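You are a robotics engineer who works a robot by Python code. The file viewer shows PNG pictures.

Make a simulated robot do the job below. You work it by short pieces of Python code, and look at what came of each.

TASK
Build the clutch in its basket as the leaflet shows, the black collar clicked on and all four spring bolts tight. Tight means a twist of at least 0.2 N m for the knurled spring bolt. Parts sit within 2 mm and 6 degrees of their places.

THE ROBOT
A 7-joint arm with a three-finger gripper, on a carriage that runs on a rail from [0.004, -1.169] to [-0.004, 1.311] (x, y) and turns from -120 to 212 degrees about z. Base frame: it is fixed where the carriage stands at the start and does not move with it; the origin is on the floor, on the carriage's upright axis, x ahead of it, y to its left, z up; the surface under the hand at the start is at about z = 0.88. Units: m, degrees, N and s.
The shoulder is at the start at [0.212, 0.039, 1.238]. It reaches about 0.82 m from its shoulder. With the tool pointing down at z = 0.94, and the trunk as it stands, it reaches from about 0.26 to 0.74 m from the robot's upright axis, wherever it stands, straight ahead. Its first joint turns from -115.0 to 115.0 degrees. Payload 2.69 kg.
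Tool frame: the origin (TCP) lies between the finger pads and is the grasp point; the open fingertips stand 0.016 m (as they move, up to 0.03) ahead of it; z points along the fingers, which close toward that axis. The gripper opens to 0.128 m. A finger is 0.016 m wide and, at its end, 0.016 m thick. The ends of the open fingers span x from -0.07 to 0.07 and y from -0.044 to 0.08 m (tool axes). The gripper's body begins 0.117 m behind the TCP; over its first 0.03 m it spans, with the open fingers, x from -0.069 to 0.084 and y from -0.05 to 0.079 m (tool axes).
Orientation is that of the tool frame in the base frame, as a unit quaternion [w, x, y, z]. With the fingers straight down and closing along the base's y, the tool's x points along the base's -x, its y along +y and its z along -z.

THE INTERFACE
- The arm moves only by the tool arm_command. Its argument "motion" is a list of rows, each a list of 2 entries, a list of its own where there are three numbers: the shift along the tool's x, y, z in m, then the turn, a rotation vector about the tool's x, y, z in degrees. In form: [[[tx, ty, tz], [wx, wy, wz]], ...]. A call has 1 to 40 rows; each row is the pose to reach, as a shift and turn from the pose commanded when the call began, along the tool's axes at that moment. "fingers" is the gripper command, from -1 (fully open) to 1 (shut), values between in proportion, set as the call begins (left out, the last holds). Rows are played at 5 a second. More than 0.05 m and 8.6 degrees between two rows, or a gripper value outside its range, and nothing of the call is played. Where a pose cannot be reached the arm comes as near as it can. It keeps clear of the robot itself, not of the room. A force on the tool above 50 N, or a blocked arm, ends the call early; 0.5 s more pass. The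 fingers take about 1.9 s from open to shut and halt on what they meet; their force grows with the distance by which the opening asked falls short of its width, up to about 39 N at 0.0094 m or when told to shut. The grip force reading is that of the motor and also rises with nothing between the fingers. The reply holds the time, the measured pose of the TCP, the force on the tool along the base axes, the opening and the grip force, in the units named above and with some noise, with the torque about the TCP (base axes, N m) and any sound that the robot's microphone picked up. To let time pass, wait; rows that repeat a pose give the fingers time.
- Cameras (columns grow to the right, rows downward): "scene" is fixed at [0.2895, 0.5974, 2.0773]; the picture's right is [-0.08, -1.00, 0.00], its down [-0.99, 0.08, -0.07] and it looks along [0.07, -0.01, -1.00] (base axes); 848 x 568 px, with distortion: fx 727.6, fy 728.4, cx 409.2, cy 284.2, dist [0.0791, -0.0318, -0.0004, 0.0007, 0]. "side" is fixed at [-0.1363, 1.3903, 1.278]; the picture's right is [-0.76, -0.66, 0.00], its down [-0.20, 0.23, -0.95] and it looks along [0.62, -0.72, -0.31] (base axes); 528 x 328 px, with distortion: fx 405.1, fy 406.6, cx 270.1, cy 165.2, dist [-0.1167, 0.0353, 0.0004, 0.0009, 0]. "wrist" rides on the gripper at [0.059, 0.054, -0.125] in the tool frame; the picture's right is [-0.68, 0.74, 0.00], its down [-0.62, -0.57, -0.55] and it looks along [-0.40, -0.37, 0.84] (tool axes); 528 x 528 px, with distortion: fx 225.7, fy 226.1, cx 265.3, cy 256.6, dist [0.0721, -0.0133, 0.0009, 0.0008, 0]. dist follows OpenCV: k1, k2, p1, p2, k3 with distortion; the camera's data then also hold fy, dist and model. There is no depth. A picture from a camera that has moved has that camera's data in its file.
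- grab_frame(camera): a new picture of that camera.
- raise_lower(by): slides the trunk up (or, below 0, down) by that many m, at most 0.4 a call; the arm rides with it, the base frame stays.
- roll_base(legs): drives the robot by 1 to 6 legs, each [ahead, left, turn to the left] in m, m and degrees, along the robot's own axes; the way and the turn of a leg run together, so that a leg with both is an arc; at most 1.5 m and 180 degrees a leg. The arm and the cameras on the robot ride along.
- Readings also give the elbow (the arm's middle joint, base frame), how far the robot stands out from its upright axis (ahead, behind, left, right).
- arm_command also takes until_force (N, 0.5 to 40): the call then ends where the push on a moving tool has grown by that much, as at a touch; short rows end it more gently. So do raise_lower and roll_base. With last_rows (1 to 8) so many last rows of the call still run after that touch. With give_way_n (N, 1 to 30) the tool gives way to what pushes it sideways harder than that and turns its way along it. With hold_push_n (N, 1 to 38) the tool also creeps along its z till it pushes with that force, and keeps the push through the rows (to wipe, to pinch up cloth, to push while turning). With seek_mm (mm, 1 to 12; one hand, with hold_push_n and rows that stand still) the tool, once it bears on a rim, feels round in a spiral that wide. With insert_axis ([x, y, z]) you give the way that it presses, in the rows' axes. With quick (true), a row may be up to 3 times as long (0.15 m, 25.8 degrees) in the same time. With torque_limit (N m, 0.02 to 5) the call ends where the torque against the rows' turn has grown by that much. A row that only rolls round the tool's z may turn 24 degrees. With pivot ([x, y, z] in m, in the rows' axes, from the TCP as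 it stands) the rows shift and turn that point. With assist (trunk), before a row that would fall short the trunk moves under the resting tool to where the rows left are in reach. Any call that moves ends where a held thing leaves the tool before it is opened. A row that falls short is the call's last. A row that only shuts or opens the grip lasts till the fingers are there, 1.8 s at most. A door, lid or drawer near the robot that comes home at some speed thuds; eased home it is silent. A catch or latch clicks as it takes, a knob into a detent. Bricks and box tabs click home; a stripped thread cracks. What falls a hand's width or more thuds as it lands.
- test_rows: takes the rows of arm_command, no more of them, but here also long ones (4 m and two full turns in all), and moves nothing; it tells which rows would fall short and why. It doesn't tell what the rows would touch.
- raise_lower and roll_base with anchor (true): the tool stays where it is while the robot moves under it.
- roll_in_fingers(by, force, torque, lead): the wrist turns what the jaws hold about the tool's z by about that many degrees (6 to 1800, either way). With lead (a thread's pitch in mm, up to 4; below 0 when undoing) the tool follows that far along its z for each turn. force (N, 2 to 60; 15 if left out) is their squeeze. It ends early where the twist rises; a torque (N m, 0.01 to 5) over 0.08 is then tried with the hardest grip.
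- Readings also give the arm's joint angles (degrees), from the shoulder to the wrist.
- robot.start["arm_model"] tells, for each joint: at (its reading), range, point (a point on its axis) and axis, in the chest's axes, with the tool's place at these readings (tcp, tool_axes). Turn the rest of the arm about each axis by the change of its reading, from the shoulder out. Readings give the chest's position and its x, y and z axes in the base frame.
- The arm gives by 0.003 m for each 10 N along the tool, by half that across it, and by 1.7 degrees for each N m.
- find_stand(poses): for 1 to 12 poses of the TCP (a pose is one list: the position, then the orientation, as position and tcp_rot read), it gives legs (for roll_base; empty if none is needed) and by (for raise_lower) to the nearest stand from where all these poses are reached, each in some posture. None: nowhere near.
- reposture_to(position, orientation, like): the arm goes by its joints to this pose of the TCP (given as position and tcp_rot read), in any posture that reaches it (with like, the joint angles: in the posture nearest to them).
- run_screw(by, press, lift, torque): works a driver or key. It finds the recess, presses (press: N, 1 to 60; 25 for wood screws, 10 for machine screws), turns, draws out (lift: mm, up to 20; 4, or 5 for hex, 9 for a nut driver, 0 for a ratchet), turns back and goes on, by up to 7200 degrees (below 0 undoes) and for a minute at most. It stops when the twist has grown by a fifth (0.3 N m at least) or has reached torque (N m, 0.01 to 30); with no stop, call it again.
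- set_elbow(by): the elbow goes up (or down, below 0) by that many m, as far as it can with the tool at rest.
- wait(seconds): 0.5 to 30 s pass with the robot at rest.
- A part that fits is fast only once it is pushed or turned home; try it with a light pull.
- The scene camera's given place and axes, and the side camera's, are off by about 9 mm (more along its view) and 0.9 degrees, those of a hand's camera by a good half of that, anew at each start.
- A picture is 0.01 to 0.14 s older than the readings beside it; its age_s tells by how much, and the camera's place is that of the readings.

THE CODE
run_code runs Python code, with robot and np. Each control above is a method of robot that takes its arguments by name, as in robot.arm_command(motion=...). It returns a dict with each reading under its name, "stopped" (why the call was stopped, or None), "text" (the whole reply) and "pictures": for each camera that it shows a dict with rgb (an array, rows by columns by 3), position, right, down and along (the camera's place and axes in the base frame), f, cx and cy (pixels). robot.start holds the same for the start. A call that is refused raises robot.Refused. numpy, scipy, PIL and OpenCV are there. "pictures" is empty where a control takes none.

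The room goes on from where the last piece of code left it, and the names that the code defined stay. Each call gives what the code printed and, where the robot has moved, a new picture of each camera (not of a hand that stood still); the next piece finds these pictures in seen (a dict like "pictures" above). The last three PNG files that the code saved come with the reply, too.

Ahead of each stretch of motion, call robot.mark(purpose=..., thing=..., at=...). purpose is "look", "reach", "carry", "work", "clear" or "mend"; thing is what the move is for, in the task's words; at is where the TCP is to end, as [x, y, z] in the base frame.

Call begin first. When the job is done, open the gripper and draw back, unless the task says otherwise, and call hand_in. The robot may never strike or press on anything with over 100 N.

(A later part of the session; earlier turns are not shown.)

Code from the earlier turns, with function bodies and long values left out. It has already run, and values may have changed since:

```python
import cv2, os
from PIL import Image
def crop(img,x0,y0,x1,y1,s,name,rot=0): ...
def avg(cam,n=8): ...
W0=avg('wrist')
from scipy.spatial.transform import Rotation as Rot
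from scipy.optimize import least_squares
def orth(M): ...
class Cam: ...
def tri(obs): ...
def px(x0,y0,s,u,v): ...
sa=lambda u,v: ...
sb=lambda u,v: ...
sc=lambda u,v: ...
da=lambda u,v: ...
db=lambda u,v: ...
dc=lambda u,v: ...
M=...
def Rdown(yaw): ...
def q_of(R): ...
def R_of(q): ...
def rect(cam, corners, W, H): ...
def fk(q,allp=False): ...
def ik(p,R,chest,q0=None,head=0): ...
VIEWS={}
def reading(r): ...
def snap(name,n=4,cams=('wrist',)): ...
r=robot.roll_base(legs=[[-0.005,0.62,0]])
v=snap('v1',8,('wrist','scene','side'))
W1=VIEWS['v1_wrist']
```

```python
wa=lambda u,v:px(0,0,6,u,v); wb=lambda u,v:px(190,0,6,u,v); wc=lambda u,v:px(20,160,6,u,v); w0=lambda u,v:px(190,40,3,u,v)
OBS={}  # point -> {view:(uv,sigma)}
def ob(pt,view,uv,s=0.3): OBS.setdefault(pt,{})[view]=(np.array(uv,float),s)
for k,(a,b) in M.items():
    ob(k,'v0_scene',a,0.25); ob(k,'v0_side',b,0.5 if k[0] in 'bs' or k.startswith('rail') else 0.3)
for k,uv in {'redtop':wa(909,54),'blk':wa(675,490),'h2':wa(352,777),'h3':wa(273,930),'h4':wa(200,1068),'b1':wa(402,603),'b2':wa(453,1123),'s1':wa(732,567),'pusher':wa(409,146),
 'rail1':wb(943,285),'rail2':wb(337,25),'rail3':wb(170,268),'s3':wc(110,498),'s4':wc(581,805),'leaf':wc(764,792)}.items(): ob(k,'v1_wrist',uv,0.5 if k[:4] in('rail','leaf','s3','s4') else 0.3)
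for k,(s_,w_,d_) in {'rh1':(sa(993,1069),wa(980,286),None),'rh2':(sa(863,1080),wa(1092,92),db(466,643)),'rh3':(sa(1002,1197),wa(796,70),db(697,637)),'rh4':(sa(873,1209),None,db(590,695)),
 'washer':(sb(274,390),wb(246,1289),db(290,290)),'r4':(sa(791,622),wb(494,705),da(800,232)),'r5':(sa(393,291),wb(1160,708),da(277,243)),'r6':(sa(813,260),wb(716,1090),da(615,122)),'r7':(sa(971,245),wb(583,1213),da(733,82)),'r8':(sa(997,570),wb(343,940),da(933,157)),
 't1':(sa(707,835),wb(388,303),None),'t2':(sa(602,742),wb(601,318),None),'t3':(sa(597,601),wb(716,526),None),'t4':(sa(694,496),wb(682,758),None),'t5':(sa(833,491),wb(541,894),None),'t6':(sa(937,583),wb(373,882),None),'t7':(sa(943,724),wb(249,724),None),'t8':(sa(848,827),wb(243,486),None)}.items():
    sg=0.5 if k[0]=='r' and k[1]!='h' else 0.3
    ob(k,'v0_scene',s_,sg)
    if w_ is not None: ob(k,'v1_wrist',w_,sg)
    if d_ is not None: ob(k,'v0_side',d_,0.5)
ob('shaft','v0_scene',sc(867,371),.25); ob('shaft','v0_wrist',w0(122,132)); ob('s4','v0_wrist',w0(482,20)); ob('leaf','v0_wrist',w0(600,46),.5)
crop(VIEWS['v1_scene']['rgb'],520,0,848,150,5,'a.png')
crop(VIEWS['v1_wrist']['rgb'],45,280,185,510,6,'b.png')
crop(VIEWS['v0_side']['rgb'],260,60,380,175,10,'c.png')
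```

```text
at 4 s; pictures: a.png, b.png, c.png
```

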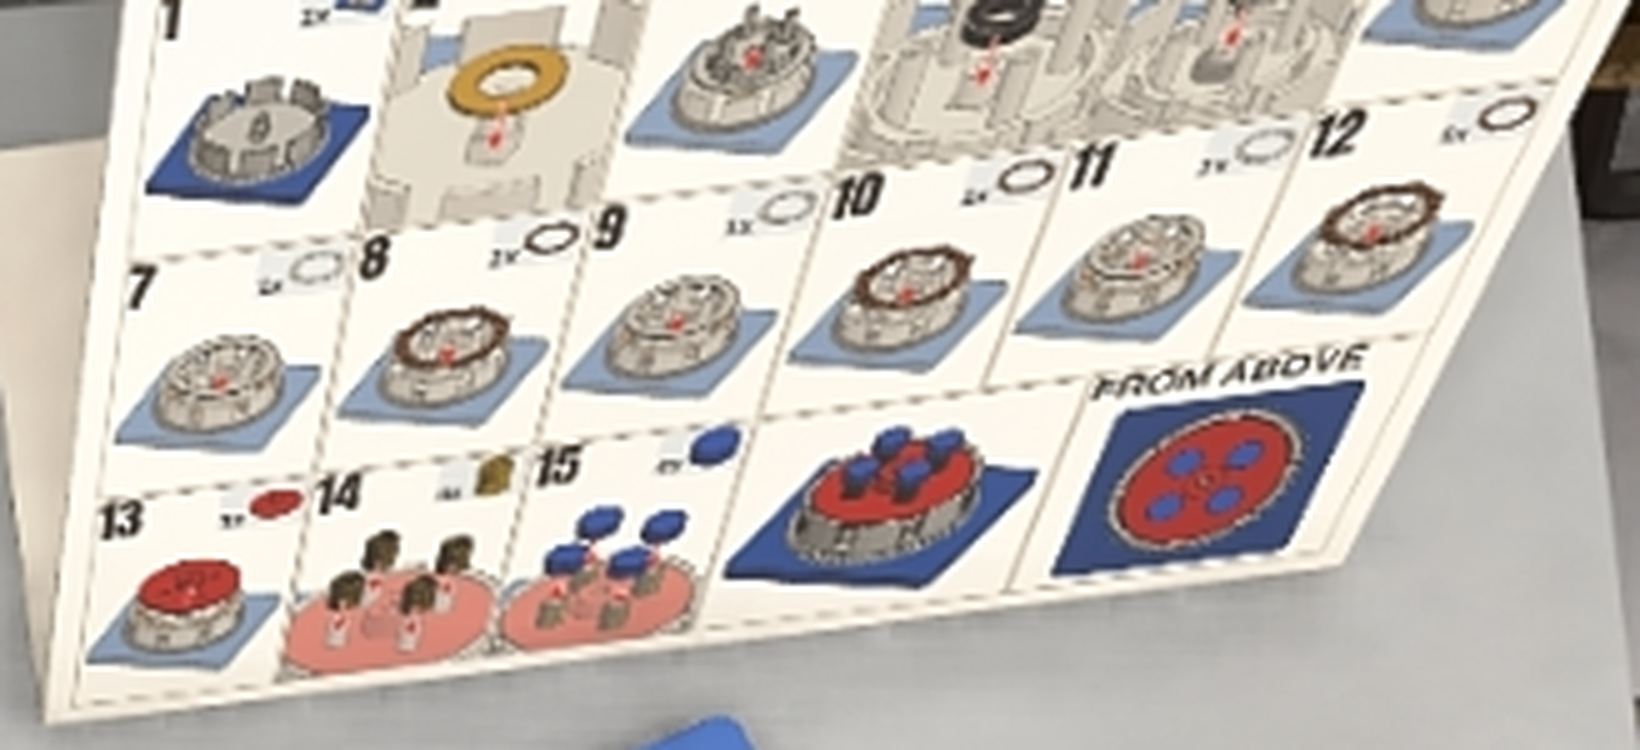

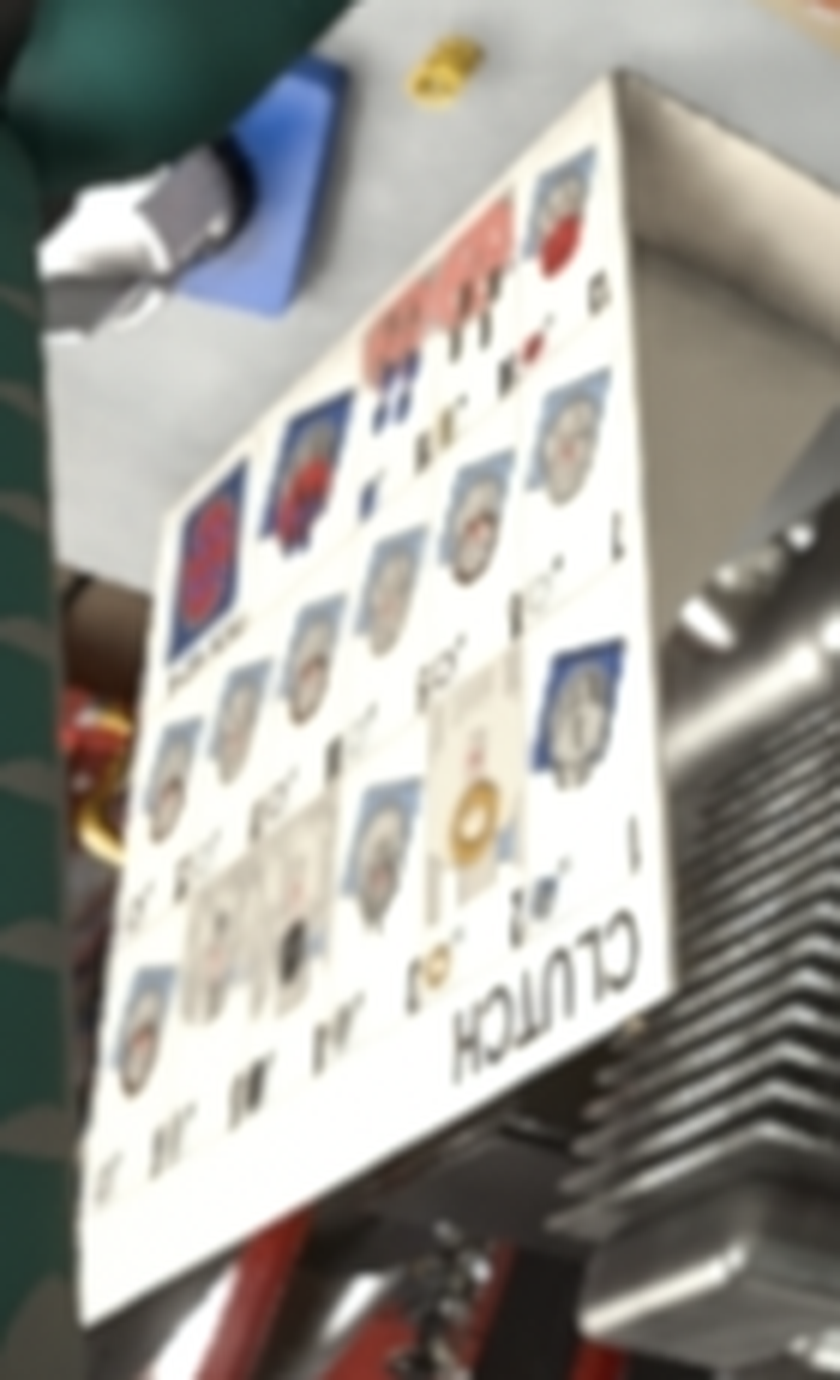

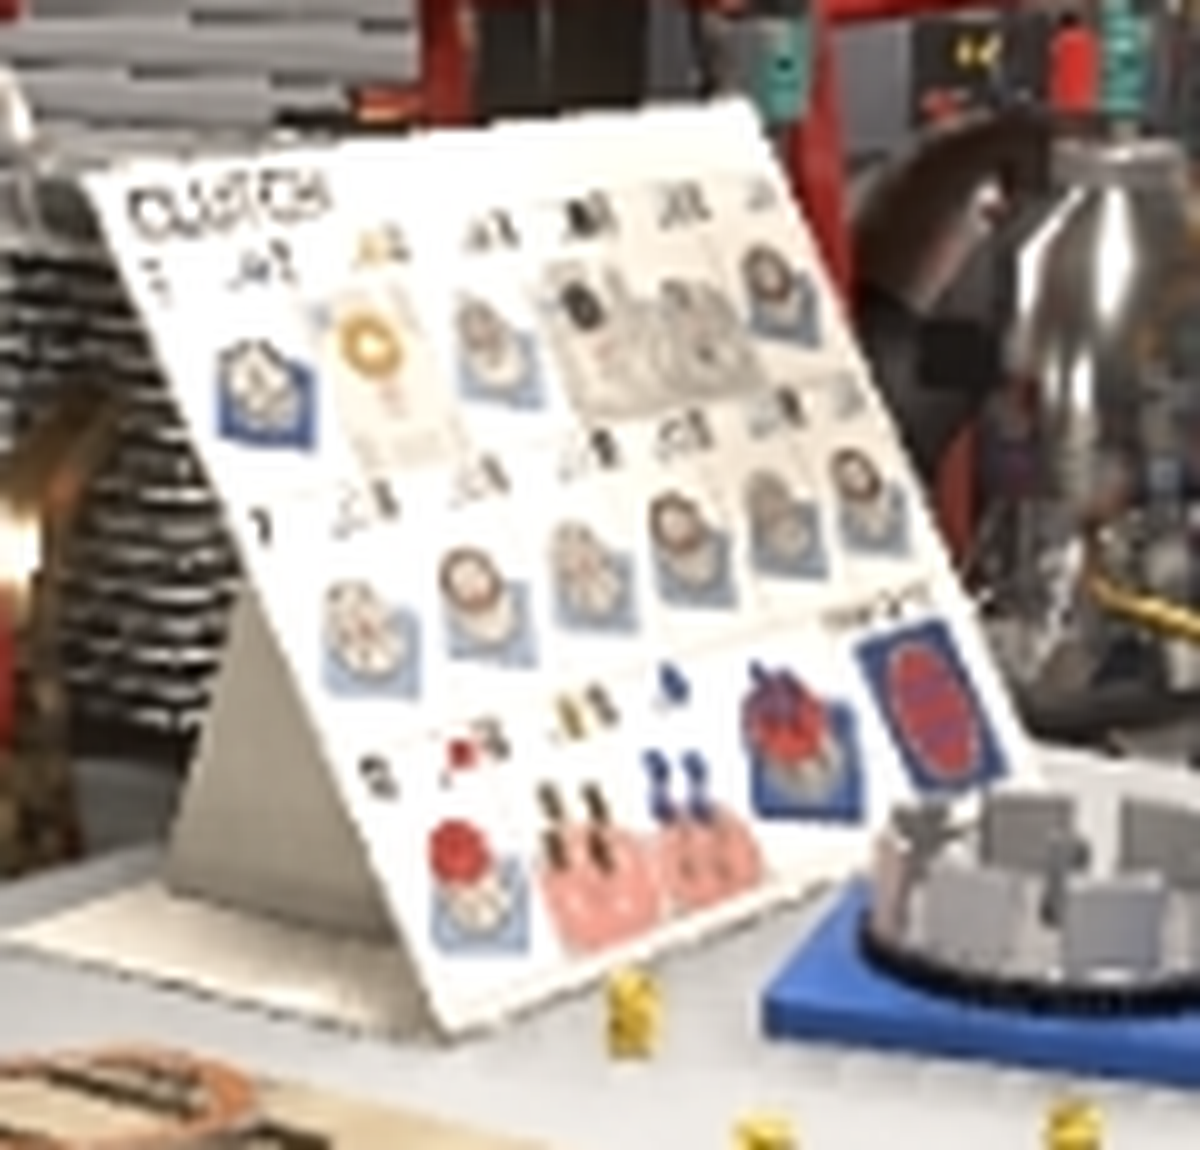

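```python
la=lambda u,v:px(520,0,5,u,v); lb=lambda u,v:px(45,280,6,u,v); lc=lambda u,v:px(260,60,10,u,v)
ob('leafBR','v0_scene',la(1342,563),.5); ob('leafBR','v0_wrist',w0(45,620),.5); ob('leafBR','v1_wrist',lb(165,518),.6)
ob('leafTR','v0_wrist',w0(174,1097),.5); ob('leafTR','v1_wrist',lb(85,1328),.5); ob('leafTR','v0_side',lc(748,97),.5)
ob('leafTL','v1_wrist',lb(669,992),.5); ob('leafTL','v0_side',lc(84,176),.5)
ob('abv','v0_scene',la(1208,479)); ob('abv','v0_wrist',w0(115,614),.4); ob('abv','v1_wrist',lb(208,563),.5); ob('abv','v0_side',lc(932,712),.5)
ob('red13','v0_scene',la(276,504)); ob('red13','v0_wrist',w0(577,262)); ob('red13','v1_wrist',lb(533,349),.4); ob('red13','v0_side',lc(463,752),.5)
ob('w2','v0_scene',la(508,80)); ob('w2','v1_wrist',lb(474,822),.4); ob('w2','v0_side',lc(370,345),.5)
ob('w2s','v0_wrist',w0(716,676)); ob('w2s','v1_wrist',lb(439,969),.4)
ob('c4','v0_wrist',w0(396,765)); ob('c4','v1_wrist',lb(292,950),.5); ob('c4','v0_side',lc(582,305),.5)
CAL={'scene':np.zeros(6),'side':np.zeros(6),'wrist':np.zeros(6)}
def camof(d,kind,cal=None):
    c=Cam(d); x=(CAL if cal is None else cal)[kind]
    c.p=c.p+c.R@x[:3]; c.R=c.R@Rot.from_rotvec(x[3:]).as_matrix(); return c
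def C(view,cal=None): return camof(VIEWS[view],view.split('_')[-1],cal)
PTS={}
def bundle(extra=None,ex0=None,verbose=True):
    global CAL
    names=[k for k in OBS if len(OBS[k])>1]
    X0=np.array([tri([(C(v),uv) for v,(uv,s) in OBS[k].items()])[0] for k in names])
    views=sorted({v for k in names for v in OBS[k]})
    idx={v:[i for i,k in enumerate(names) if v in OBS[k]] for v in views}
    U={v:np.array([OBS[names[i]][v][0] for i in idx[v]]) for v in views}; Sg={v:np.array([OBS[names[i]][v][1] for i in idx[v]]) for v in views}
    ne=0 if ex0 is None else len(ex0)
    def un(x): return {'scene':x[0:6],'side':x[6:12],'wrist':x[12:18]},x[18+ne:].reshape(-1,3)
    pri=np.r_[[.007,.007,.014],[.012]*3,[.007,.007,.014],[.012]*3,[.004,.004,.006],[.007]*3]
    def f(x):
        cal,X=un(x); o=[((C(v,cal).proj(X[idx[v]])-U[v])/Sg[v][:,None]).ravel() for v in views]
        o.append(x[:18]/pri)
        if extra: o.append(extra(cal,x[18:18+ne],dict(zip(names,X))))
        return np.concatenate(o)
    r=least_squares(f,np.r_[CAL['scene'],CAL['side'],CAL['wrist'],[] if ex0 is None else ex0,X0.ravel()],loss='soft_l1',f_scale=1.5,x_scale=0.001)
    cal,X=un(r.x); CAL={k:v.copy() for k,v in cal.items()}; PTS.update(dict(zip(names,X)))
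    cov=np.linalg.pinv(r.jac.T@r.jac); sd=np.sqrt(np.diag(cov))
    for i,k in enumerate(('scene','side','wrist')): print(k,np.round(cal[k][:3]*1000,2),np.round(np.degrees(cal[k][3:]),2),'sd',np.round(sd[6*i:6*i+3]*1000,2),np.round(np.degrees(sd[6*i+3:6*i+6]),2))
    for v in views:
        e=C(v).proj(X[idx[v]])-U[v]; print(v,len(e),'rms',round(float(np.sqrt((e**2).mean())),2),[(names[idx[v][i]],np.round(e[i],1).tolist()) for i in range(len(e)) if np.abs(e[i]).max()>0.9])
    if verbose:
        for i,k in enumerate(names): print(k,X[i],np.round(sd[18+ne+3*i:21+ne+3*i]*1000,1))
    return r.x[18:18+ne],sd[18:18+ne]
bundle()
```

```text
scene [-6.52  2.45  5.28] [-0.09 -0.11  0.22] sd [4.41 5.15 4.53] [0.3  0.14 0.04]
side [1.68 2.15 5.34] [-0.06  0.2  -0.4 ] sd [3.49 4.58 4.93] [0.21 0.11 0.25]
wrist [-0.4   2.13 -0.42] [-0.17 -0.5   0.17] sd [3.32 3.76 4.78] [0.23 0.19 0.12]
v0_scene 46 rms 0.14 []
v0_side 38 rms 0.23 [('s4', [0.3, 1.0])]
v0_wrist 9 rms 0.29 []
v1_wrist 40 rms 0.24 []
post1 [0.3625 1.0203 0.9416] [4.5 3.8 4.4]
post2 [0.3529 1.06   0.9363] [4.5 3.8 4.4]
post3 [0.3125 1.0505 0.9376] [4.5 3.8 4.4]
post4 [0.3219 1.0106 0.9432] [4.4 3.8 4.4]
collar [0.3679 0.9274 0.8994] [4.6 3.8 4.4]
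redtop [0.3486 0.8164 0.9136] [4.5 3.8 4.4]
blk [0.3441 0.7156 0.9027] [4.6 3.8 4.4]
h2 [0.3196 0.6033 0.9057] [4.5 3.8 4.4]
h3 [0.3199 0.5514 0.9057] [4.5 3.8 4.4]
h4 [0.3204 0.4993 0.9062] [4.5 3.8 4.4]
pusher [0.2922 0.7328 0.9178] [4.5 3.8 4.4]
b1 [0.3196 0.6555 0.9179] [4.5 3.8 4.4]
b2 [0.3743 0.5409 0.9157] [4.5 3.8 4.4]
b3 [0.2812 0.42   0.9083] [4.5 3.8 4.7]
b4 [0.2902 0.305  0.9083] [4.6 3.8 4.8]
s1 [0.3633 0.7156 0.9145] [4.5 3.8 4.4]
s2 [0.4181 0.4637 0.9152] [4.5 3.8 4.7]
s3 [0.3716 0.3704 0.9065] [4.6 3.8 4.5]
s4 [0.5377 0.349  0.9044] [4.6 3.8 4.6]
leaf [0.5823 0.386  0.8876] [4.6 3.8 4.7]
rail1 [0.5316 0.9716 0.8942] [4.6 3.8 4.7]
rail2 [0.4155 0.9027 0.8947] [4.6 3.8 4.5]
rail3 [0.415  0.8508 0.8951] [4.6 3.8 4.5]
rh1 [0.3696 0.7958 0.8971] [4.6 3.8 4.5]
rh2 [0.3694 0.8378 0.8965] [4.6 3.8 4.4]
rh3 [0.3279 0.7957 0.8968] [4.6 3.8 4.4]
rh4 [0.3277 0.8376 0.8961] [4.6 3.8 4.5]
washer [0.5835 0.6888 0.8966] [4.6 3.8 4.7]
r4 [0.5211 0.8515 0.8928] [4.6 3.8 4.7]
r5 [0.6382 0.9723 0.893 ] [4.6 3.9 4.9]
r6 [0.6381 0.8363 0.8936] [4.7 3.8 4.9]
r7 [0.6392 0.784  0.8938] [4.7 3.8 4.9]
r8 [0.5325 0.7838 0.8941] [4.6 3.8 4.7]
t1 [0.452  0.8819 0.9003] [4.6 3.8 4.9]
t2 [0.4852 0.9148 0.8964] [4.6 3.8 5.4]
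t3 [0.531  0.9123 0.8986] [4.6 3.9 5.9]
t4 [0.5625 0.8789 0.8992] [4.6 3.8 5.7]
t5 [0.5602 0.8329 0.9038] [4.6 3.8 5.2]
t6 [0.5278 0.8018 0.9027] [4.6 3.8 4.9]
t7 [0.482  0.8034 0.9014] [4.6 3.8 4.8]
t8 [0.4508 0.8363 0.9017] [4.6 3.8 4.8]
shaft [0.4601 0.2114 0.9373] [4.4 3.8 4.8]
leafBR [ 0.5971 -0.0323  0.8907] [4.7 4.2 5.2]
leafTR [ 0.7531 -0.0329  1.1457] [4.3 4.2 5.1]
leafTL [0.7345 0.3898 1.1466] [5.  6.5 5.2]
abv [0.6175 0.026  0.9277] [4.5 4.  4.9]
red13 [0.6267 0.3228 0.9614] [4.4 3.8 4.7]
w2 [0.6998 0.2812 1.0846] [4.1 3.8 4.9]
w2s [0.7174 0.2589 1.1137] [4.1 3.8 4.9]
c4 [0.7059 0.1457 1.0849] [4.2 3.8 4.9]
at 4 s; pictures: none, as the robot has not moved
```

```python
# nominal mount from readings
Ms=[]
for rr,d in ((robot.start,VIEWS['v0_wrist']),(r,VIEWS['v1_wrist'])):
    Rt=R_of(rr['tcp_rot']); c=Cam(d); print(Rt.T@(c.p-np.array(rr['position'])),'\n',(Rt.T@c.R).T)
    Ms.append((Rt.T@(c.p-np.array(rr['position'])),Rt.T@c.R))
def zoom(img,x0,y0,x1,y1,s,curves=(),name=None,gain=1):
    im=np.array(Image.fromarray(np.clip(img[y0:y1,x0:x1].astype(float)*gain,0,255).astype(np.uint8)).resize((int((x1-x0)*s),int((y1-y0)*s)),Image.BICUBIC))
    cols=[(255,0,255),(0,255,255),(255,255,0),(0,255,0),(255,0,0)]
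    for i,cv in enumerate(curves):
        cv=np.asarray(cv).reshape(-1,2); q=(cv-[x0,y0]+.5)*s-.5
        for p in q:
            if np.all(np.isfinite(p)) and abs(p).max()<1e4: cv2.circle(im,(int(round(p[0])),int(round(p[1]))),1 if len(cv)>12 else 3,cols[i%5],-1)
    if name: Image.fromarray(im).save(name)
    return im
ims=[np.hstack([zoom(VIEWS[v]['rgb'],x,y,x+60,y+60,8,gain=1.3) for x,y in((115,190),(335,140),(255,298))]) for v in('v0_wrist','v1_wrist')]
Image.fromarray(np.vstack(ims)).save('a.png')
zoom(VIEWS['v1_side']['rgb'],155,0,265,100,10,name='b.png')
zoom(VIEWS['v0_scene']['rgb'],660,40,848,150,8,name='c.png');
```

```text
[ 0.057   0.0529 -0.1254] 
 [[-0.6741  0.7387  0.0025]
 [-0.6192 -0.5632 -0.5472]
 [-0.4027 -0.3704  0.837 ]]
[ 0.0577  0.0548 -0.1246] 
 [[-0.6745  0.7383  0.0024]
 [-0.6187 -0.5635 -0.5474]
 [-0.4028 -0.3707  0.8369]]
at 4 s; pictures: a.png, b.png, c.png
```

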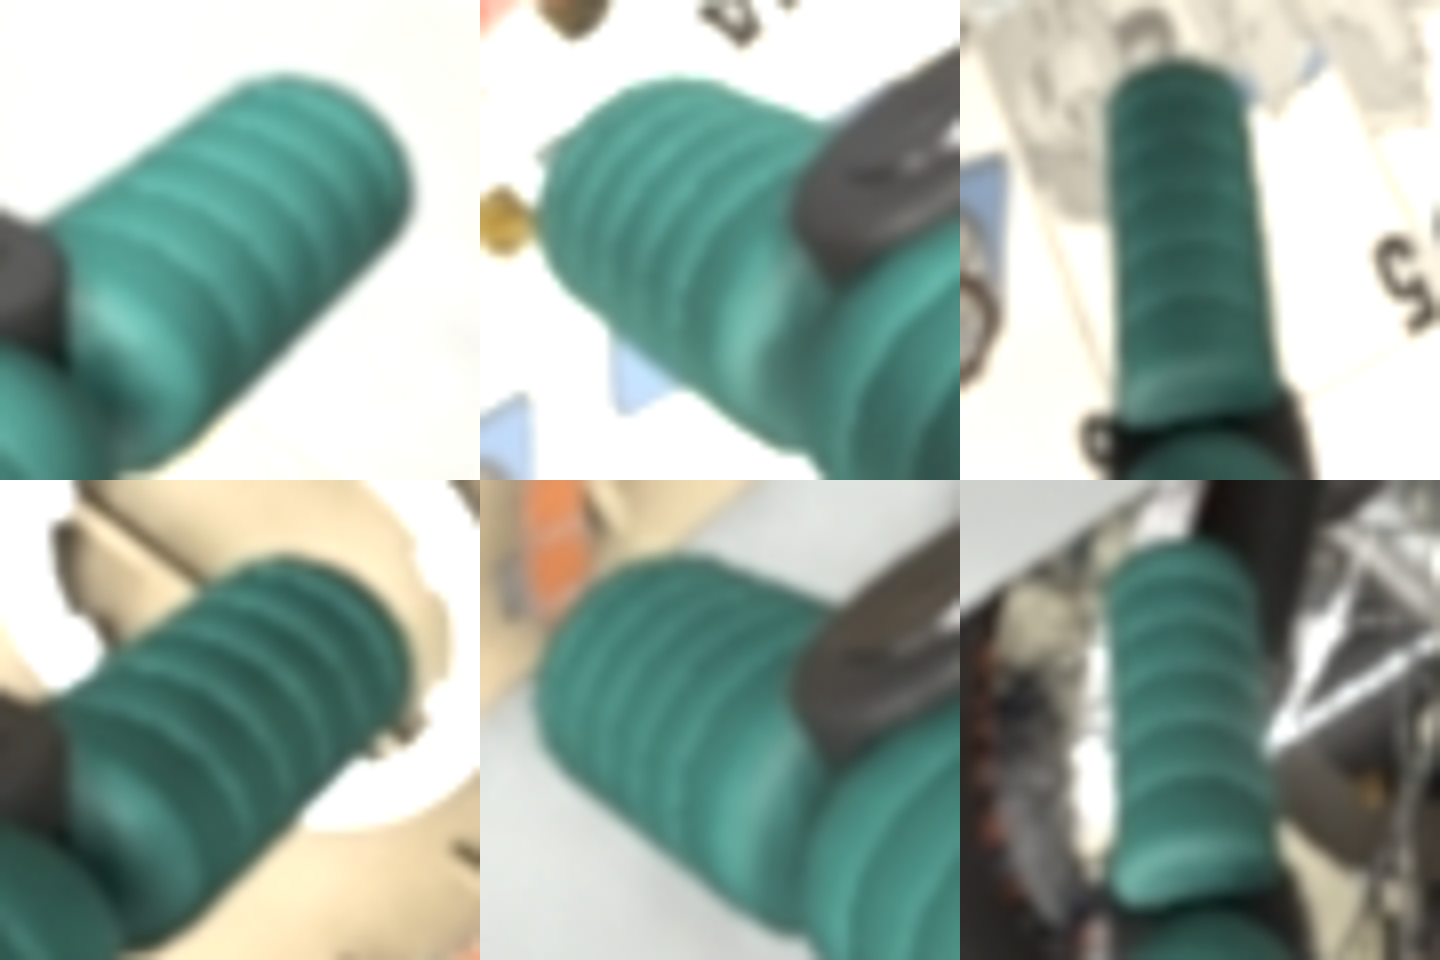

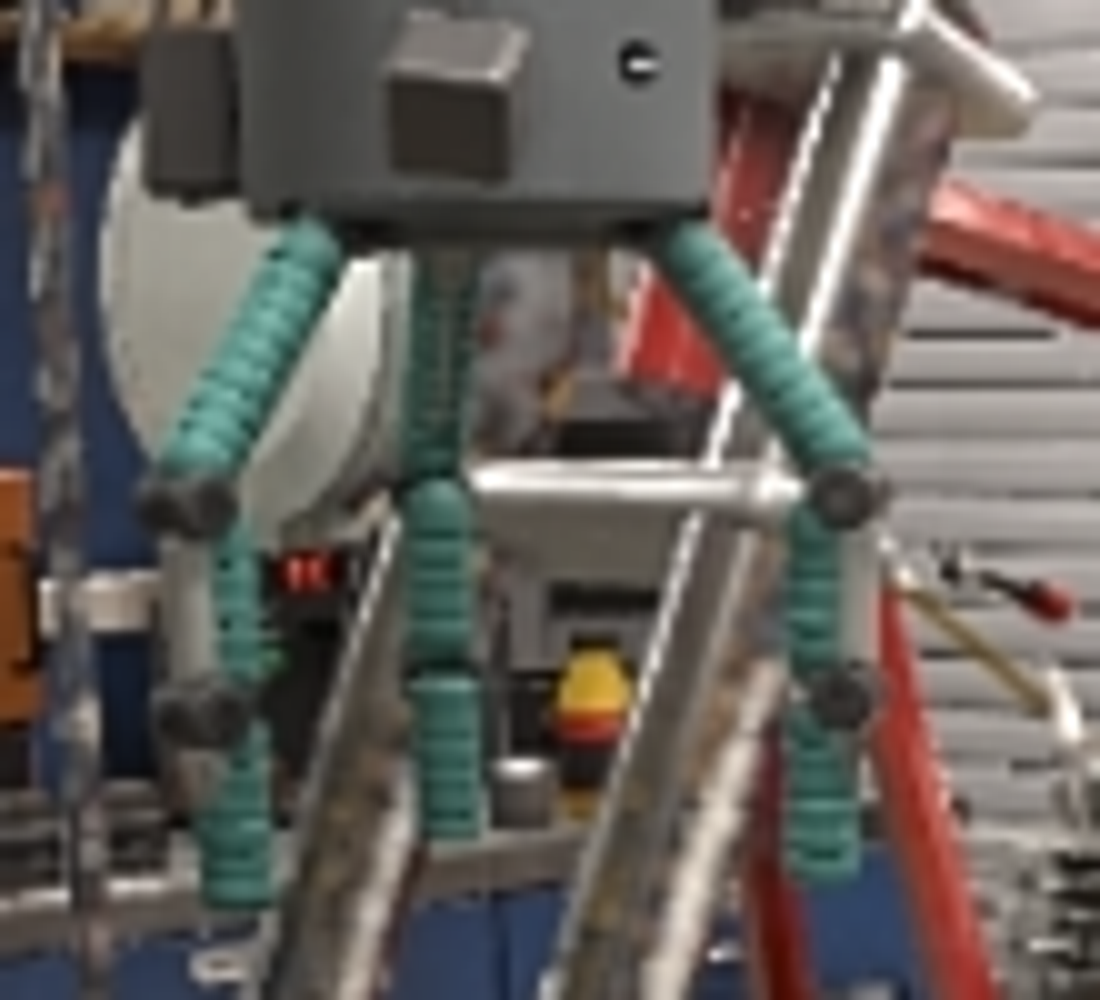

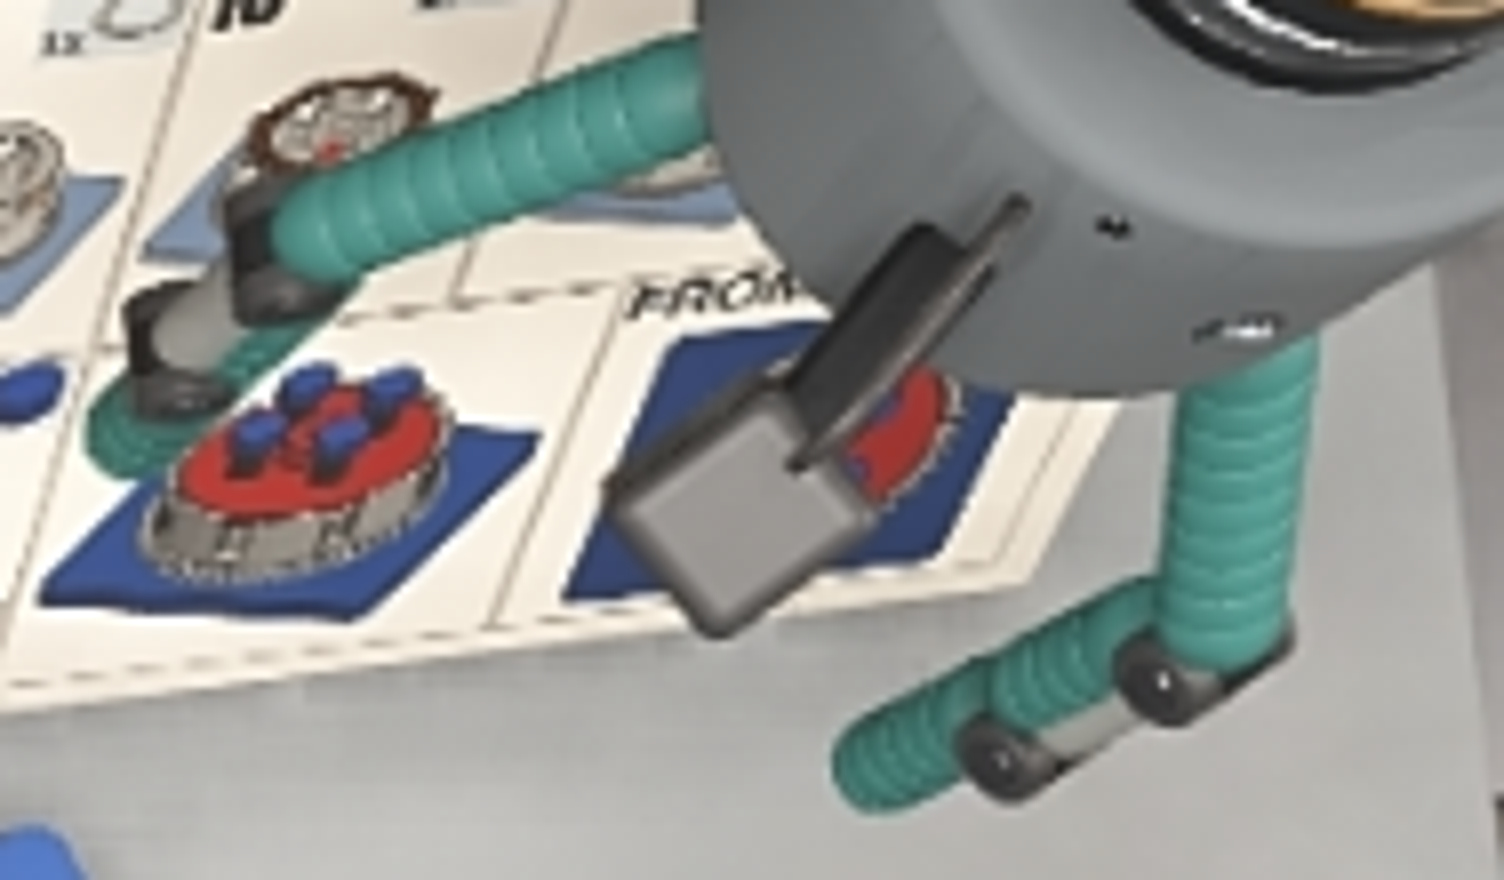

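```python
from scipy import ndimage as ndi
MP=np.array([0.059,0.054,-0.125]); MR=orth((Ms[0][1]+Ms[1][1])/2)
def toolcam(d,cal=None):
    x=(CAL if cal is None else cal)['wrist']; return Cam(d,MP+MR@x[:3],MR@Rot.from_rotvec(x[3:]).as_matrix())
def samp(ch,uv): return ndi.map_coordinates(ch,[uv[...,1],uv[...,0]],order=3,mode='nearest')
def edge_search(img,uv,nr,L=3,sign=0,step=0.1,fn=None):
    # returns refined points and strength; img: HxW or HxWx3 float
    t=np.arange(-L,L+1e-6,step); G=uv[:,None,:]+t[None,:,None]*nr[:,None,:]
    if img.ndim==2: pr=samp(img,G)[...,None]
    else: pr=np.stack([samp(img[...,c],G) for c in range(img.shape[2])],-1)
    g=ndi.gaussian_filter1d(pr,0.4/step,axis=1,order=1,mode='nearest')/step
    g=np.linalg.norm(g,axis=-1) if sign==0 else sign*g.sum(-1)
    i=g.argmax(1); ok=(i>2)&(i<len(t)-3)
    return uv+t[i][:,None]*nr,g.max(1)*ok
def finger_outline(c,az,Rf,zt,rho=0.008,n=14,z0=-0.02):
    a=np.array([Rf*np.cos(np.radians(az)),Rf*np.sin(np.radians(az)),0]); d=(c.p-a)[:2]; D=np.linalg.norm(d); ph=np.arctan2(d[1],d[0]); al=np.arccos(rho/D)
    P_=[];N_=[]
    for sg in(1,-1):
        u=np.array([np.cos(ph+sg*al),np.sin(ph+sg*al),0])
        for z in np.linspace(zt+z0,zt-0.002,n): P_.append(a+rho*u+[0,0,z]); N_.append(u)
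    for th in np.linspace(-al*.9,al*.9,n):
        u=np.array([np.cos(ph+th),np.sin(ph+th),0]); P_.append(a+rho*u+[0,0,zt]); N_.append(u*0.0+[0,0,1])
    P_=np.array(P_); uv=c.proj(P_); tg=np.concatenate([np.gradient(uv[i*n:(i+1)*n],axis=0) for i in range(3)])
    nr=np.stack([tg[:,1],-tg[:,0]],1); nr/=np.linalg.norm(nr,axis=1,keepdims=True)
    sgn=np.sign(((c.proj(P_+1e-3*np.array(N_))-uv)*nr).sum(1)); return uv,nr*sgn[:,None]
def teal(img): f=img.astype(float); return (f[...,1]+f[...,2])/2-f[...,0]
FE=[]
x=np.r_[CAL['wrist'],0.008]
for it in range(4):
    cal={'wrist':x[:6]}; c=toolcam(W0,cal); FE=[]
    for v in('v0_wrist','v1_wrist'):
        for az in(90,210,330):
            uv,nr=finger_outline(c,az,0.072,0.016,x[6],z0=-0.016)
            e,s=edge_search(teal(VIEWS[v]['rgb']),uv,nr,L=7 if it==0 else 3,sign=-1); FE.append((az,e,s>4))
    def fres(x):
        c=toolcam(W0,{'wrist':x[:6]}); o=[]
        for az,e,ok in FE:
            uv,nr=finger_outline(c,az,0.072,0.016,x[6],z0=-0.016); o.append((((e-uv)*nr).sum(1))[ok])
        return np.concatenate(o)
    rr=least_squares(lambda y:np.r_[fres(y)/0.5,(y[3:6]-CAL['wrist'][3:])/np.radians(0.2)],x,loss='soft_l1',x_scale=0.001); x=rr.x
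    print(x[:3]*1000,np.degrees(x[3:6]),x[6],fres(x).std(),MR@x[:3])
c=toolcam(W0,{'wrist':x[:6]})
cur=[np.concatenate([finger_outline(c,az,0.072,0.016,x[6])[0] for az in(90,210,330)])]
ims=[np.hstack([zoom(VIEWS[v]['rgb'],x_,y,x_+60,y+60,8,cur,gain=1.3) for x_,y in((115,190),(335,140),(255,298))]) for v in('v0_wrist','v1_wrist')]
Image.fromarray(np.vstack(ims)).save('a.png'); xf=x.copy()
```

```text
[4.3083 6.8196 3.3818] [ 1.8804 -1.04   -0.4741] 0.007794522343893276 2.9124683646692686 [-0.0085 -0.0019 -0.0009]
[4.9509 0.906  4.9164] [-0.0752 -1.0015  0.1045] 0.007546283864039919 0.47124818748123126 [-0.0059  0.0013  0.0036]
[ 4.1864 -0.185   5.4108] [-0.3808 -0.6851  0.3459] 0.007550256645800894 0.40860208174710505 [-0.0049  0.0012  0.0046]
[ 4.3087 -0.1862  5.4527] [-0.3817 -0.7238  0.3267] 0.0075494246353928745 0.4236026348437877 [-0.005   0.0013  0.0047]
at 4 s; pictures: a.png
```

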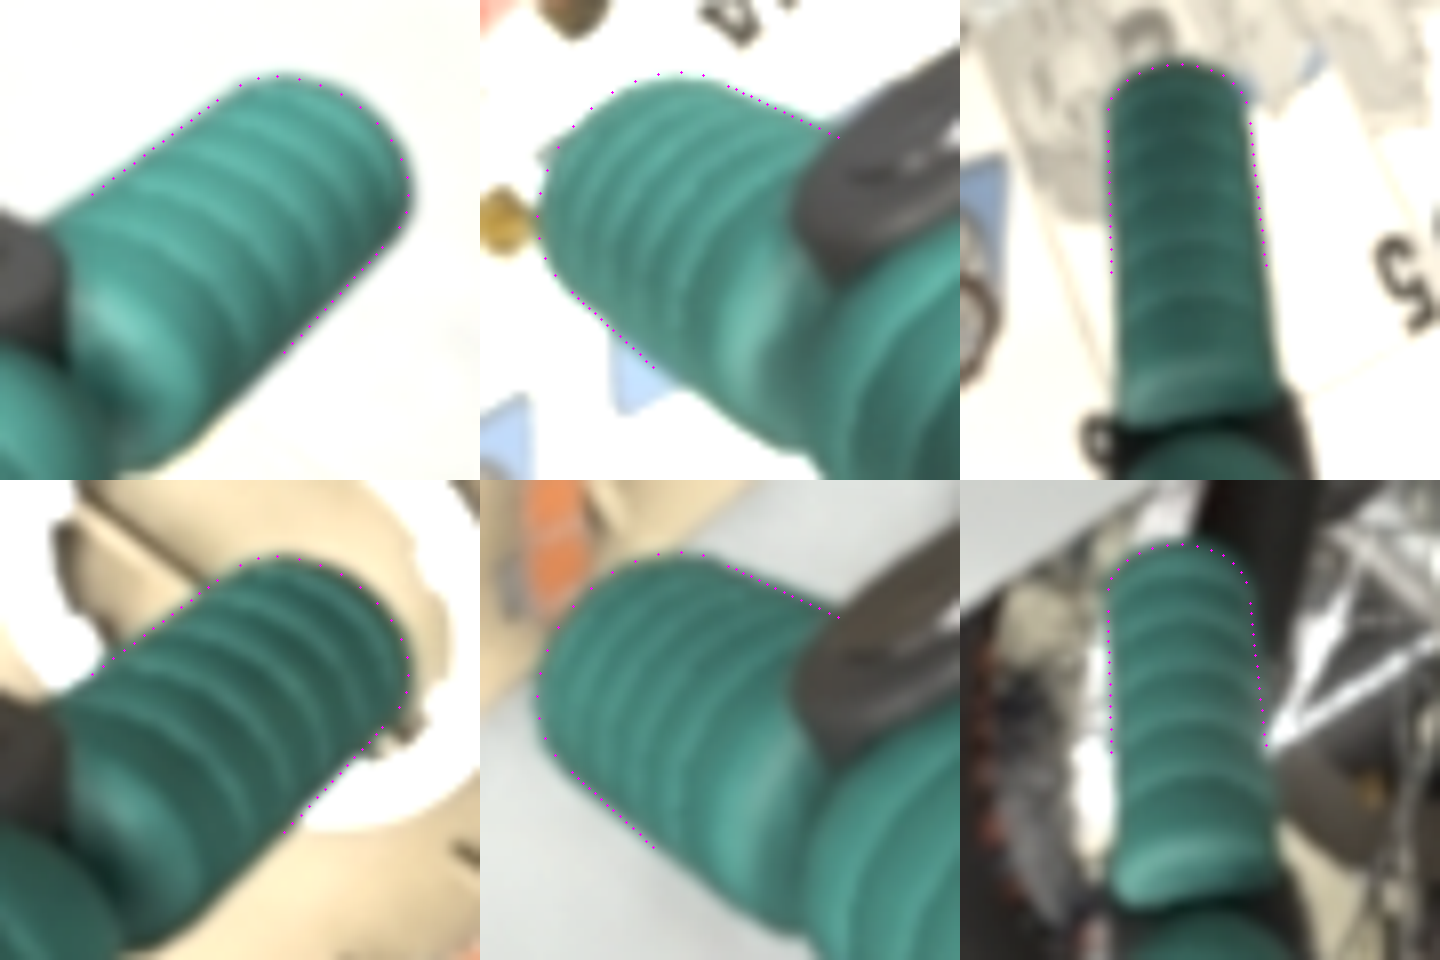

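```python
def tcp_of(d):
    c=Cam(d); R=c.R@MR.T; return c.p-R@MP,R
def fing_extra(cal,e,P_):
    y=np.r_[cal['wrist'],e[0]]; o=[fres(y)/1.5]
    p,R=tcp_of(VIEWS['v1_wrist']); c=C('v1_side',cal)
    for az,uv in((90,(238,900)),(210,(448,833)),(330,(823,872))):
        X=p+R@np.array([.072*np.cos(np.radians(az)),.072*np.sin(np.radians(az)),.0158]); o.append((c.proj(X)-px(155,0,10,*uv))/0.5)
    return np.concatenate(o)
CAL['wrist']=xf[:6].copy()
print(bundle(fing_extra,[0.0076]))
print(fing_extra(CAL,[0.00755],None)[-6:]*.5, MR@CAL['wrist'][:3])
```

```text
scene [-8.54  2.36 11.7 ] [ 0.12 -0.13  0.26] sd [3.01 4.42 1.13] [0.24 0.14 0.04]
side [-1.76  8.18  8.  ] [ 0.03  0.12 -0.15] sd [1.46 2.71 1.66] [0.15 0.09 0.17]
wrist [3.32 0.05 5.24] [-0.33 -0.4   0.28] sd [0.38 0.44 0.26] [0.15 0.13 0.08]
v0_scene 46 rms 0.14 []
v0_side 38 rms 0.23 [('s4', [0.3, 1.1])]
v0_wrist 9 rms 0.29 []
v1_wrist 40 rms 0.25 []
post1 [0.3677 1.0221 0.9361] [1.  0.5 1.2]
post2 [0.3581 1.0619 0.9308] [1.  0.6 1.2]
post3 [0.3177 1.0524 0.9319] [1.  0.6 1.3]
post4 [0.327  1.0125 0.9376] [1.  0.5 1.3]
collar [0.3731 0.9293 0.8938] [1.1 0.5 1.2]
redtop [0.3538 0.8183 0.9078] [1.  0.4 1.1]
blk [0.3492 0.7176 0.8967] [1.  0.5 1.2]
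h2 [0.3246 0.6054 0.8995] [1.  0.6 1.2]
h3 [0.3248 0.5535 0.8994] [1.  0.6 1.2]
h4 [0.3254 0.5014 0.8999] [1.  0.7 1.2]
pusher [0.2973 0.7349 0.9115] [1.  0.5 1.2]
b1 [0.3246 0.6576 0.9117] [1.  0.5 1.2]
b2 [0.3792 0.543  0.9096] [1.  0.7 1.2]
b3 [0.2861 0.422  0.9017] [1.  0.8 1.9]
b4 [0.295  0.307  0.9015] [1.1 0.9 2.1]
s1 [0.3684 0.7177 0.9086] [1.  0.5 1.2]
s2 [0.423  0.4657 0.9093] [1.1 0.7 1.8]
s3 [0.3765 0.3725 0.9003] [1.1 0.7 1.4]
s4 [0.5427 0.3507 0.8986] [1.  0.6 1. ]
leaf [0.5874 0.3878 0.882 ] [1.1 0.6 0.9]
rail1 [0.5369 0.9733 0.8893] [1.1 0.6 1.4]
rail2 [0.4208 0.9045 0.8894] [1.  0.5 1.3]
rail3 [0.4202 0.8527 0.8897] [1.  0.5 1.4]
rh1 [0.3748 0.7978 0.8912] [1.1 0.5 1.6]
rh2 [0.3746 0.8397 0.8908] [1.  0.4 1.2]
rh3 [0.3332 0.7977 0.8908] [1.1 0.4 1.3]
rh4 [0.3329 0.8396 0.8903] [1.1 0.6 1.5]
washer [0.5885 0.6908 0.8916] [1.1 0.6 1.3]
r4 [0.5262 0.8534 0.8879] [1.1 0.6 1.4]
r5 [0.6433 0.974  0.8886] [1.2 0.7 1.5]
r6 [0.643  0.8381 0.8891] [1.4 0.8 1.6]
r7 [0.6442 0.7859 0.8892] [1.3 0.7 1.6]
r8 [0.5375 0.7858 0.8891] [1.2 0.7 1.5]
t1 [0.4571 0.8837 0.8952] [1.  0.5 2.2]
t2 [0.4904 0.9164 0.8917] [1.  0.7 3.1]
t3 [0.536  0.9138 0.8947] [1.1 0.8 3.9]
t4 [0.5674 0.8806 0.895 ] [1.2 0.6 3.7]
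t5 [0.5651 0.8347 0.8991] [1.1 0.5 2.7]
t6 [0.5328 0.8037 0.8978] [1.  0.5 2.2]
t7 [0.4871 0.8053 0.8963] [1.  0.5 2. ]
t8 [0.456  0.8382 0.8965] [1.  0.4 2. ]
shaft [0.4649 0.2132 0.9308] [0.9 0.5 1.6]
leafBR [ 0.6018 -0.0304  0.8853] [1.4 1.7 2.3]
leafTR [ 0.7568 -0.031   1.1408] [1.5 1.9 1.3]
leafTL [0.7378 0.3924 1.1419] [3.  5.1 1.8]
abv [0.6222 0.0278 0.9223] [1.1 1.1 1.7]
red13 [0.6315 0.3246 0.956 ] [0.9 0.5 0.8]
w2 [0.704  0.283  1.0795] [0.8 0.8 1. ]
w2s [0.7215 0.2606 1.1087] [0.7 0.3 0.8]
c4 [0.7101 0.1474 1.0799] [1.  0.6 1.2]
(array([0.0076]), array([0.0001]))
[-0.0662 -0.4639  0.0509 -0.4154 -0.4247 -0.1947] [-0.0044  0.0005  0.0044]
at 4 s; pictures: none, as the robot has not moved
```

```python
def tiltR(a,b): return Rot.from_rotvec([-b,a,0]).as_matrix()   # normal leans by a toward +x, b toward +y
def circ(c,R,r,z=0,th=None,n=72):
    th=np.linspace(0,2*np.pi,n,endpoint=False) if th is None else np.asarray(th)
    L=np.stack([r*np.cos(th),r*np.sin(th),np.full_like(th,z)],1); T=np.stack([-np.sin(th),np.cos(th),0*th],1); N=np.stack([np.cos(th),np.sin(th),0*th],1)
    return np.asarray(c)+L@R.T,T@R.T,N@R.T
def uvn(cam,X,T,N):
    uv=cam.proj(X); t=cam.proj(X+1e-4*T)-uv; nr=np.stack([t[:,1],-t[:,0]],1); nr/=np.linalg.norm(nr,axis=1,keepdims=True)+1e-12
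    s=np.sign(((cam.proj(X+1e-4*N)-uv)*nr).sum(1)); return uv,nr*s[:,None]
def fmask(view):
    d=VIEWS[view]
    if 'fm' not in d:
        m=teal(d['rgb'])>14; f=d['rgb'].astype(int); m&=(f[...,1]>f[...,2]-12)
        d['fm']=ndi.binary_dilation(ndi.binary_opening(m,iterations=1),iterations=4) if view.endswith('wrist') else np.zeros(m.shape,bool)
    return d['fm']
def inimg(view,uv,m=4):
    h,w=VIEWS[view]['rgb'].shape[:2]; ok=(uv[:,0]>m)&(uv[:,0]<w-m)&(uv[:,1]>m)&(uv[:,1]<h-m)
    q=np.clip(np.round(uv).astype(int),0,[w-1,h-1]); return ok&~fmask(view)[q[:,1],q[:,0]]
CH={'rgb':lambda f:f,'rb':lambda f:f[...,0]-f[...,2],'rg':lambda f:f[...,0]-f[...,1],'lum':lambda f:f.mean(-1),'b':lambda f:f[...,2],'br':lambda f:f[...,2]-f[...,0],'yb':lambda f:(f[...,0]+f[...,1])/2-f[...,2]}
def fitmodel(model,x0,views,Ls=(4,2.5,1.5,1.5),prior=None,cams=None,thr=3,quiet=False,ret=False):
    # model(x,cam)-> list of (X,T,N,channel,sign[,mask])
    x=np.array(x0,float); cams=cams or {v:C(v) for v in views}; chc={}
    for L in Ls:
        E=[]
        for v in views:
            for j,m in enumerate(model(x,cams[v])):
                uv,nr=uvn(cams[v],*m[:3]); key=(v,m[3])
                if key not in chc: chc[key]=CH[m[3]](VIEWS[v]['rgb'].astype(float))
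                ok=inimg(v,uv)
                if len(m)>5: ok&=m[5]
                if not ok.any(): continue
                e=uv.copy(); s=np.zeros(len(uv)); e[ok],s[ok]=edge_search(chc[key],uv[ok],nr[ok],L=L,sign=m[4]); ok&=s>thr
                E.append((v,j,e,ok))
        def res(x,split=False):
            o=[]; mm={v:model(x,cams[v]) for v in views}
            for v,j,e,ok in E:
                uv,nr=uvn(cams[v],*mm[v][j][:3]); o.append(((e-uv)*nr).sum(1)[ok])
            if split: return o
            return np.concatenate([a/0.3 for a in o]+([np.atleast_1d(prior(x))] if prior else []))
        rr=least_squares(res,x,loss='cauchy',f_scale=1.0,x_scale=0.001); x=rr.x
    if not quiet: print('  med|res|',[(v[:6],j,int(ok.sum()),round(float(np.median(np.abs(a))),2) if len(a) else None) for (v,j,e,ok),a in zip(E,res(x,True))])
    return (x,E) if ret else x
def show(model,x,view,s=None,pad=10,gain=1,cam=None,size=480):
    cam=cam or C(view); cur=[cam.proj(m[0] if len(m)<6 else m[0][m[5]]) for m in model(x,cam)]; cur=[c for c in cur if len(c)]; a=np.concatenate(cur); h,w=VIEWS[view]['rgb'].shape[:2]
    m=(a.min(0)+a.max(0))/2; hw=int(min(max(a.max(0)-a.min(0))/2+pad,min(h,w)//2)); x0=int(np.clip(m[0]-hw,0,w-2*hw)); y0=int(np.clip(m[1]-hw,0,h-2*hw))
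    im=zoom(VIEWS[view]['rgb'],x0,y0,x0+2*hw,y0+2*hw,size/(2*hw),cur,gain=gain); return cv2.resize(im,(size,size))
def sheet(rows,name):
    w=max(len(r_) for r_ in rows); Image.fromarray(np.vstack([np.hstack(list(r_)+[r_[0]*0]*(w-len(r_))) for r_ in rows])).save(name)
def m_fric(x,cam):
    R=tiltR(x[3],x[4]); return [circ(x[:3],R,x[5])+('rg',-1),circ(x[:3],R,x[6])+('rg',1)]
PART={}
rows=[]
for n,uv in {'F1':sa(441,256),'F2':sa(769,662),'F3':sb(318,374),'F4':sb(721,276)}.items():
    X=C('v0_scene').onz(uv,0.893); vs=['v0_scene','v1_wrist','v0_side']
    x=fitmodel(m_fric,np.r_[X,0.12 if n in('F1','F4') else 0,0,0.055,0.046],vs); PART[n]=x; print(n,x,np.degrees(x[3:5])); rows.append([show(m_fric,x,v,size=400) for v in vs])
sheet(rows,'a.png')
```

```text
med|res| [('v0_sce', 0, 72, 0.11), ('v0_sce', 1, 72, 0.1), ('v1_wri', 0, 47, 0.21), ('v1_wri', 1, 46, 0.2), ('v0_sid', 0, 72, 0.22), ('v0_sid', 1, 72, 0.7)]
F1 [0.6539 0.9573 0.89   0.1634 0.0244 0.0561 0.0449] [9.3593 1.3992]
  med|res| [('v0_sce', 0, 72, 0.1), ('v0_sce', 1, 72, 0.1), ('v1_wri', 0, 72, 0.25), ('v1_wri', 1, 72, 0.2), ('v0_sid', 0, 72, 0.18), ('v0_sid', 1, 72, 0.41)]
F2 [ 0.5115  0.8594  0.8956 -0.0055  0.0066  0.0559  0.0454] [-0.3171  0.379 ]
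  med|res| [('v0_sce', 0, 72, 0.09), ('v0_sce', 1, 72, 0.1), ('v1_wri', 0, 72, 0.1), ('v1_wri', 1, 72, 0.19), ('v0_sid', 0, 72, 0.3), ('v0_sid', 1, 72, 0.46)]
F3 [ 0.5914  0.6758  0.8962 -0.003  -0.0066  0.0559  0.0453] [-0.1694 -0.3774]
  med|res| [('v0_sce', 0, 72, 0.1), ('v0_sce', 1, 72, 0.1), ('v1_wri', 0, 72, 0.11), ('v1_wri', 1, 72, 0.2), ('v0_sid', 0, 72, 0.38), ('v0_sid', 1, 72, 0.73)]
F4 [0.6141 0.5424 0.8932 0.0792 0.0047 0.056  0.0452] [4.5372 0.2711]
at 4 s; pictures: a.png
```

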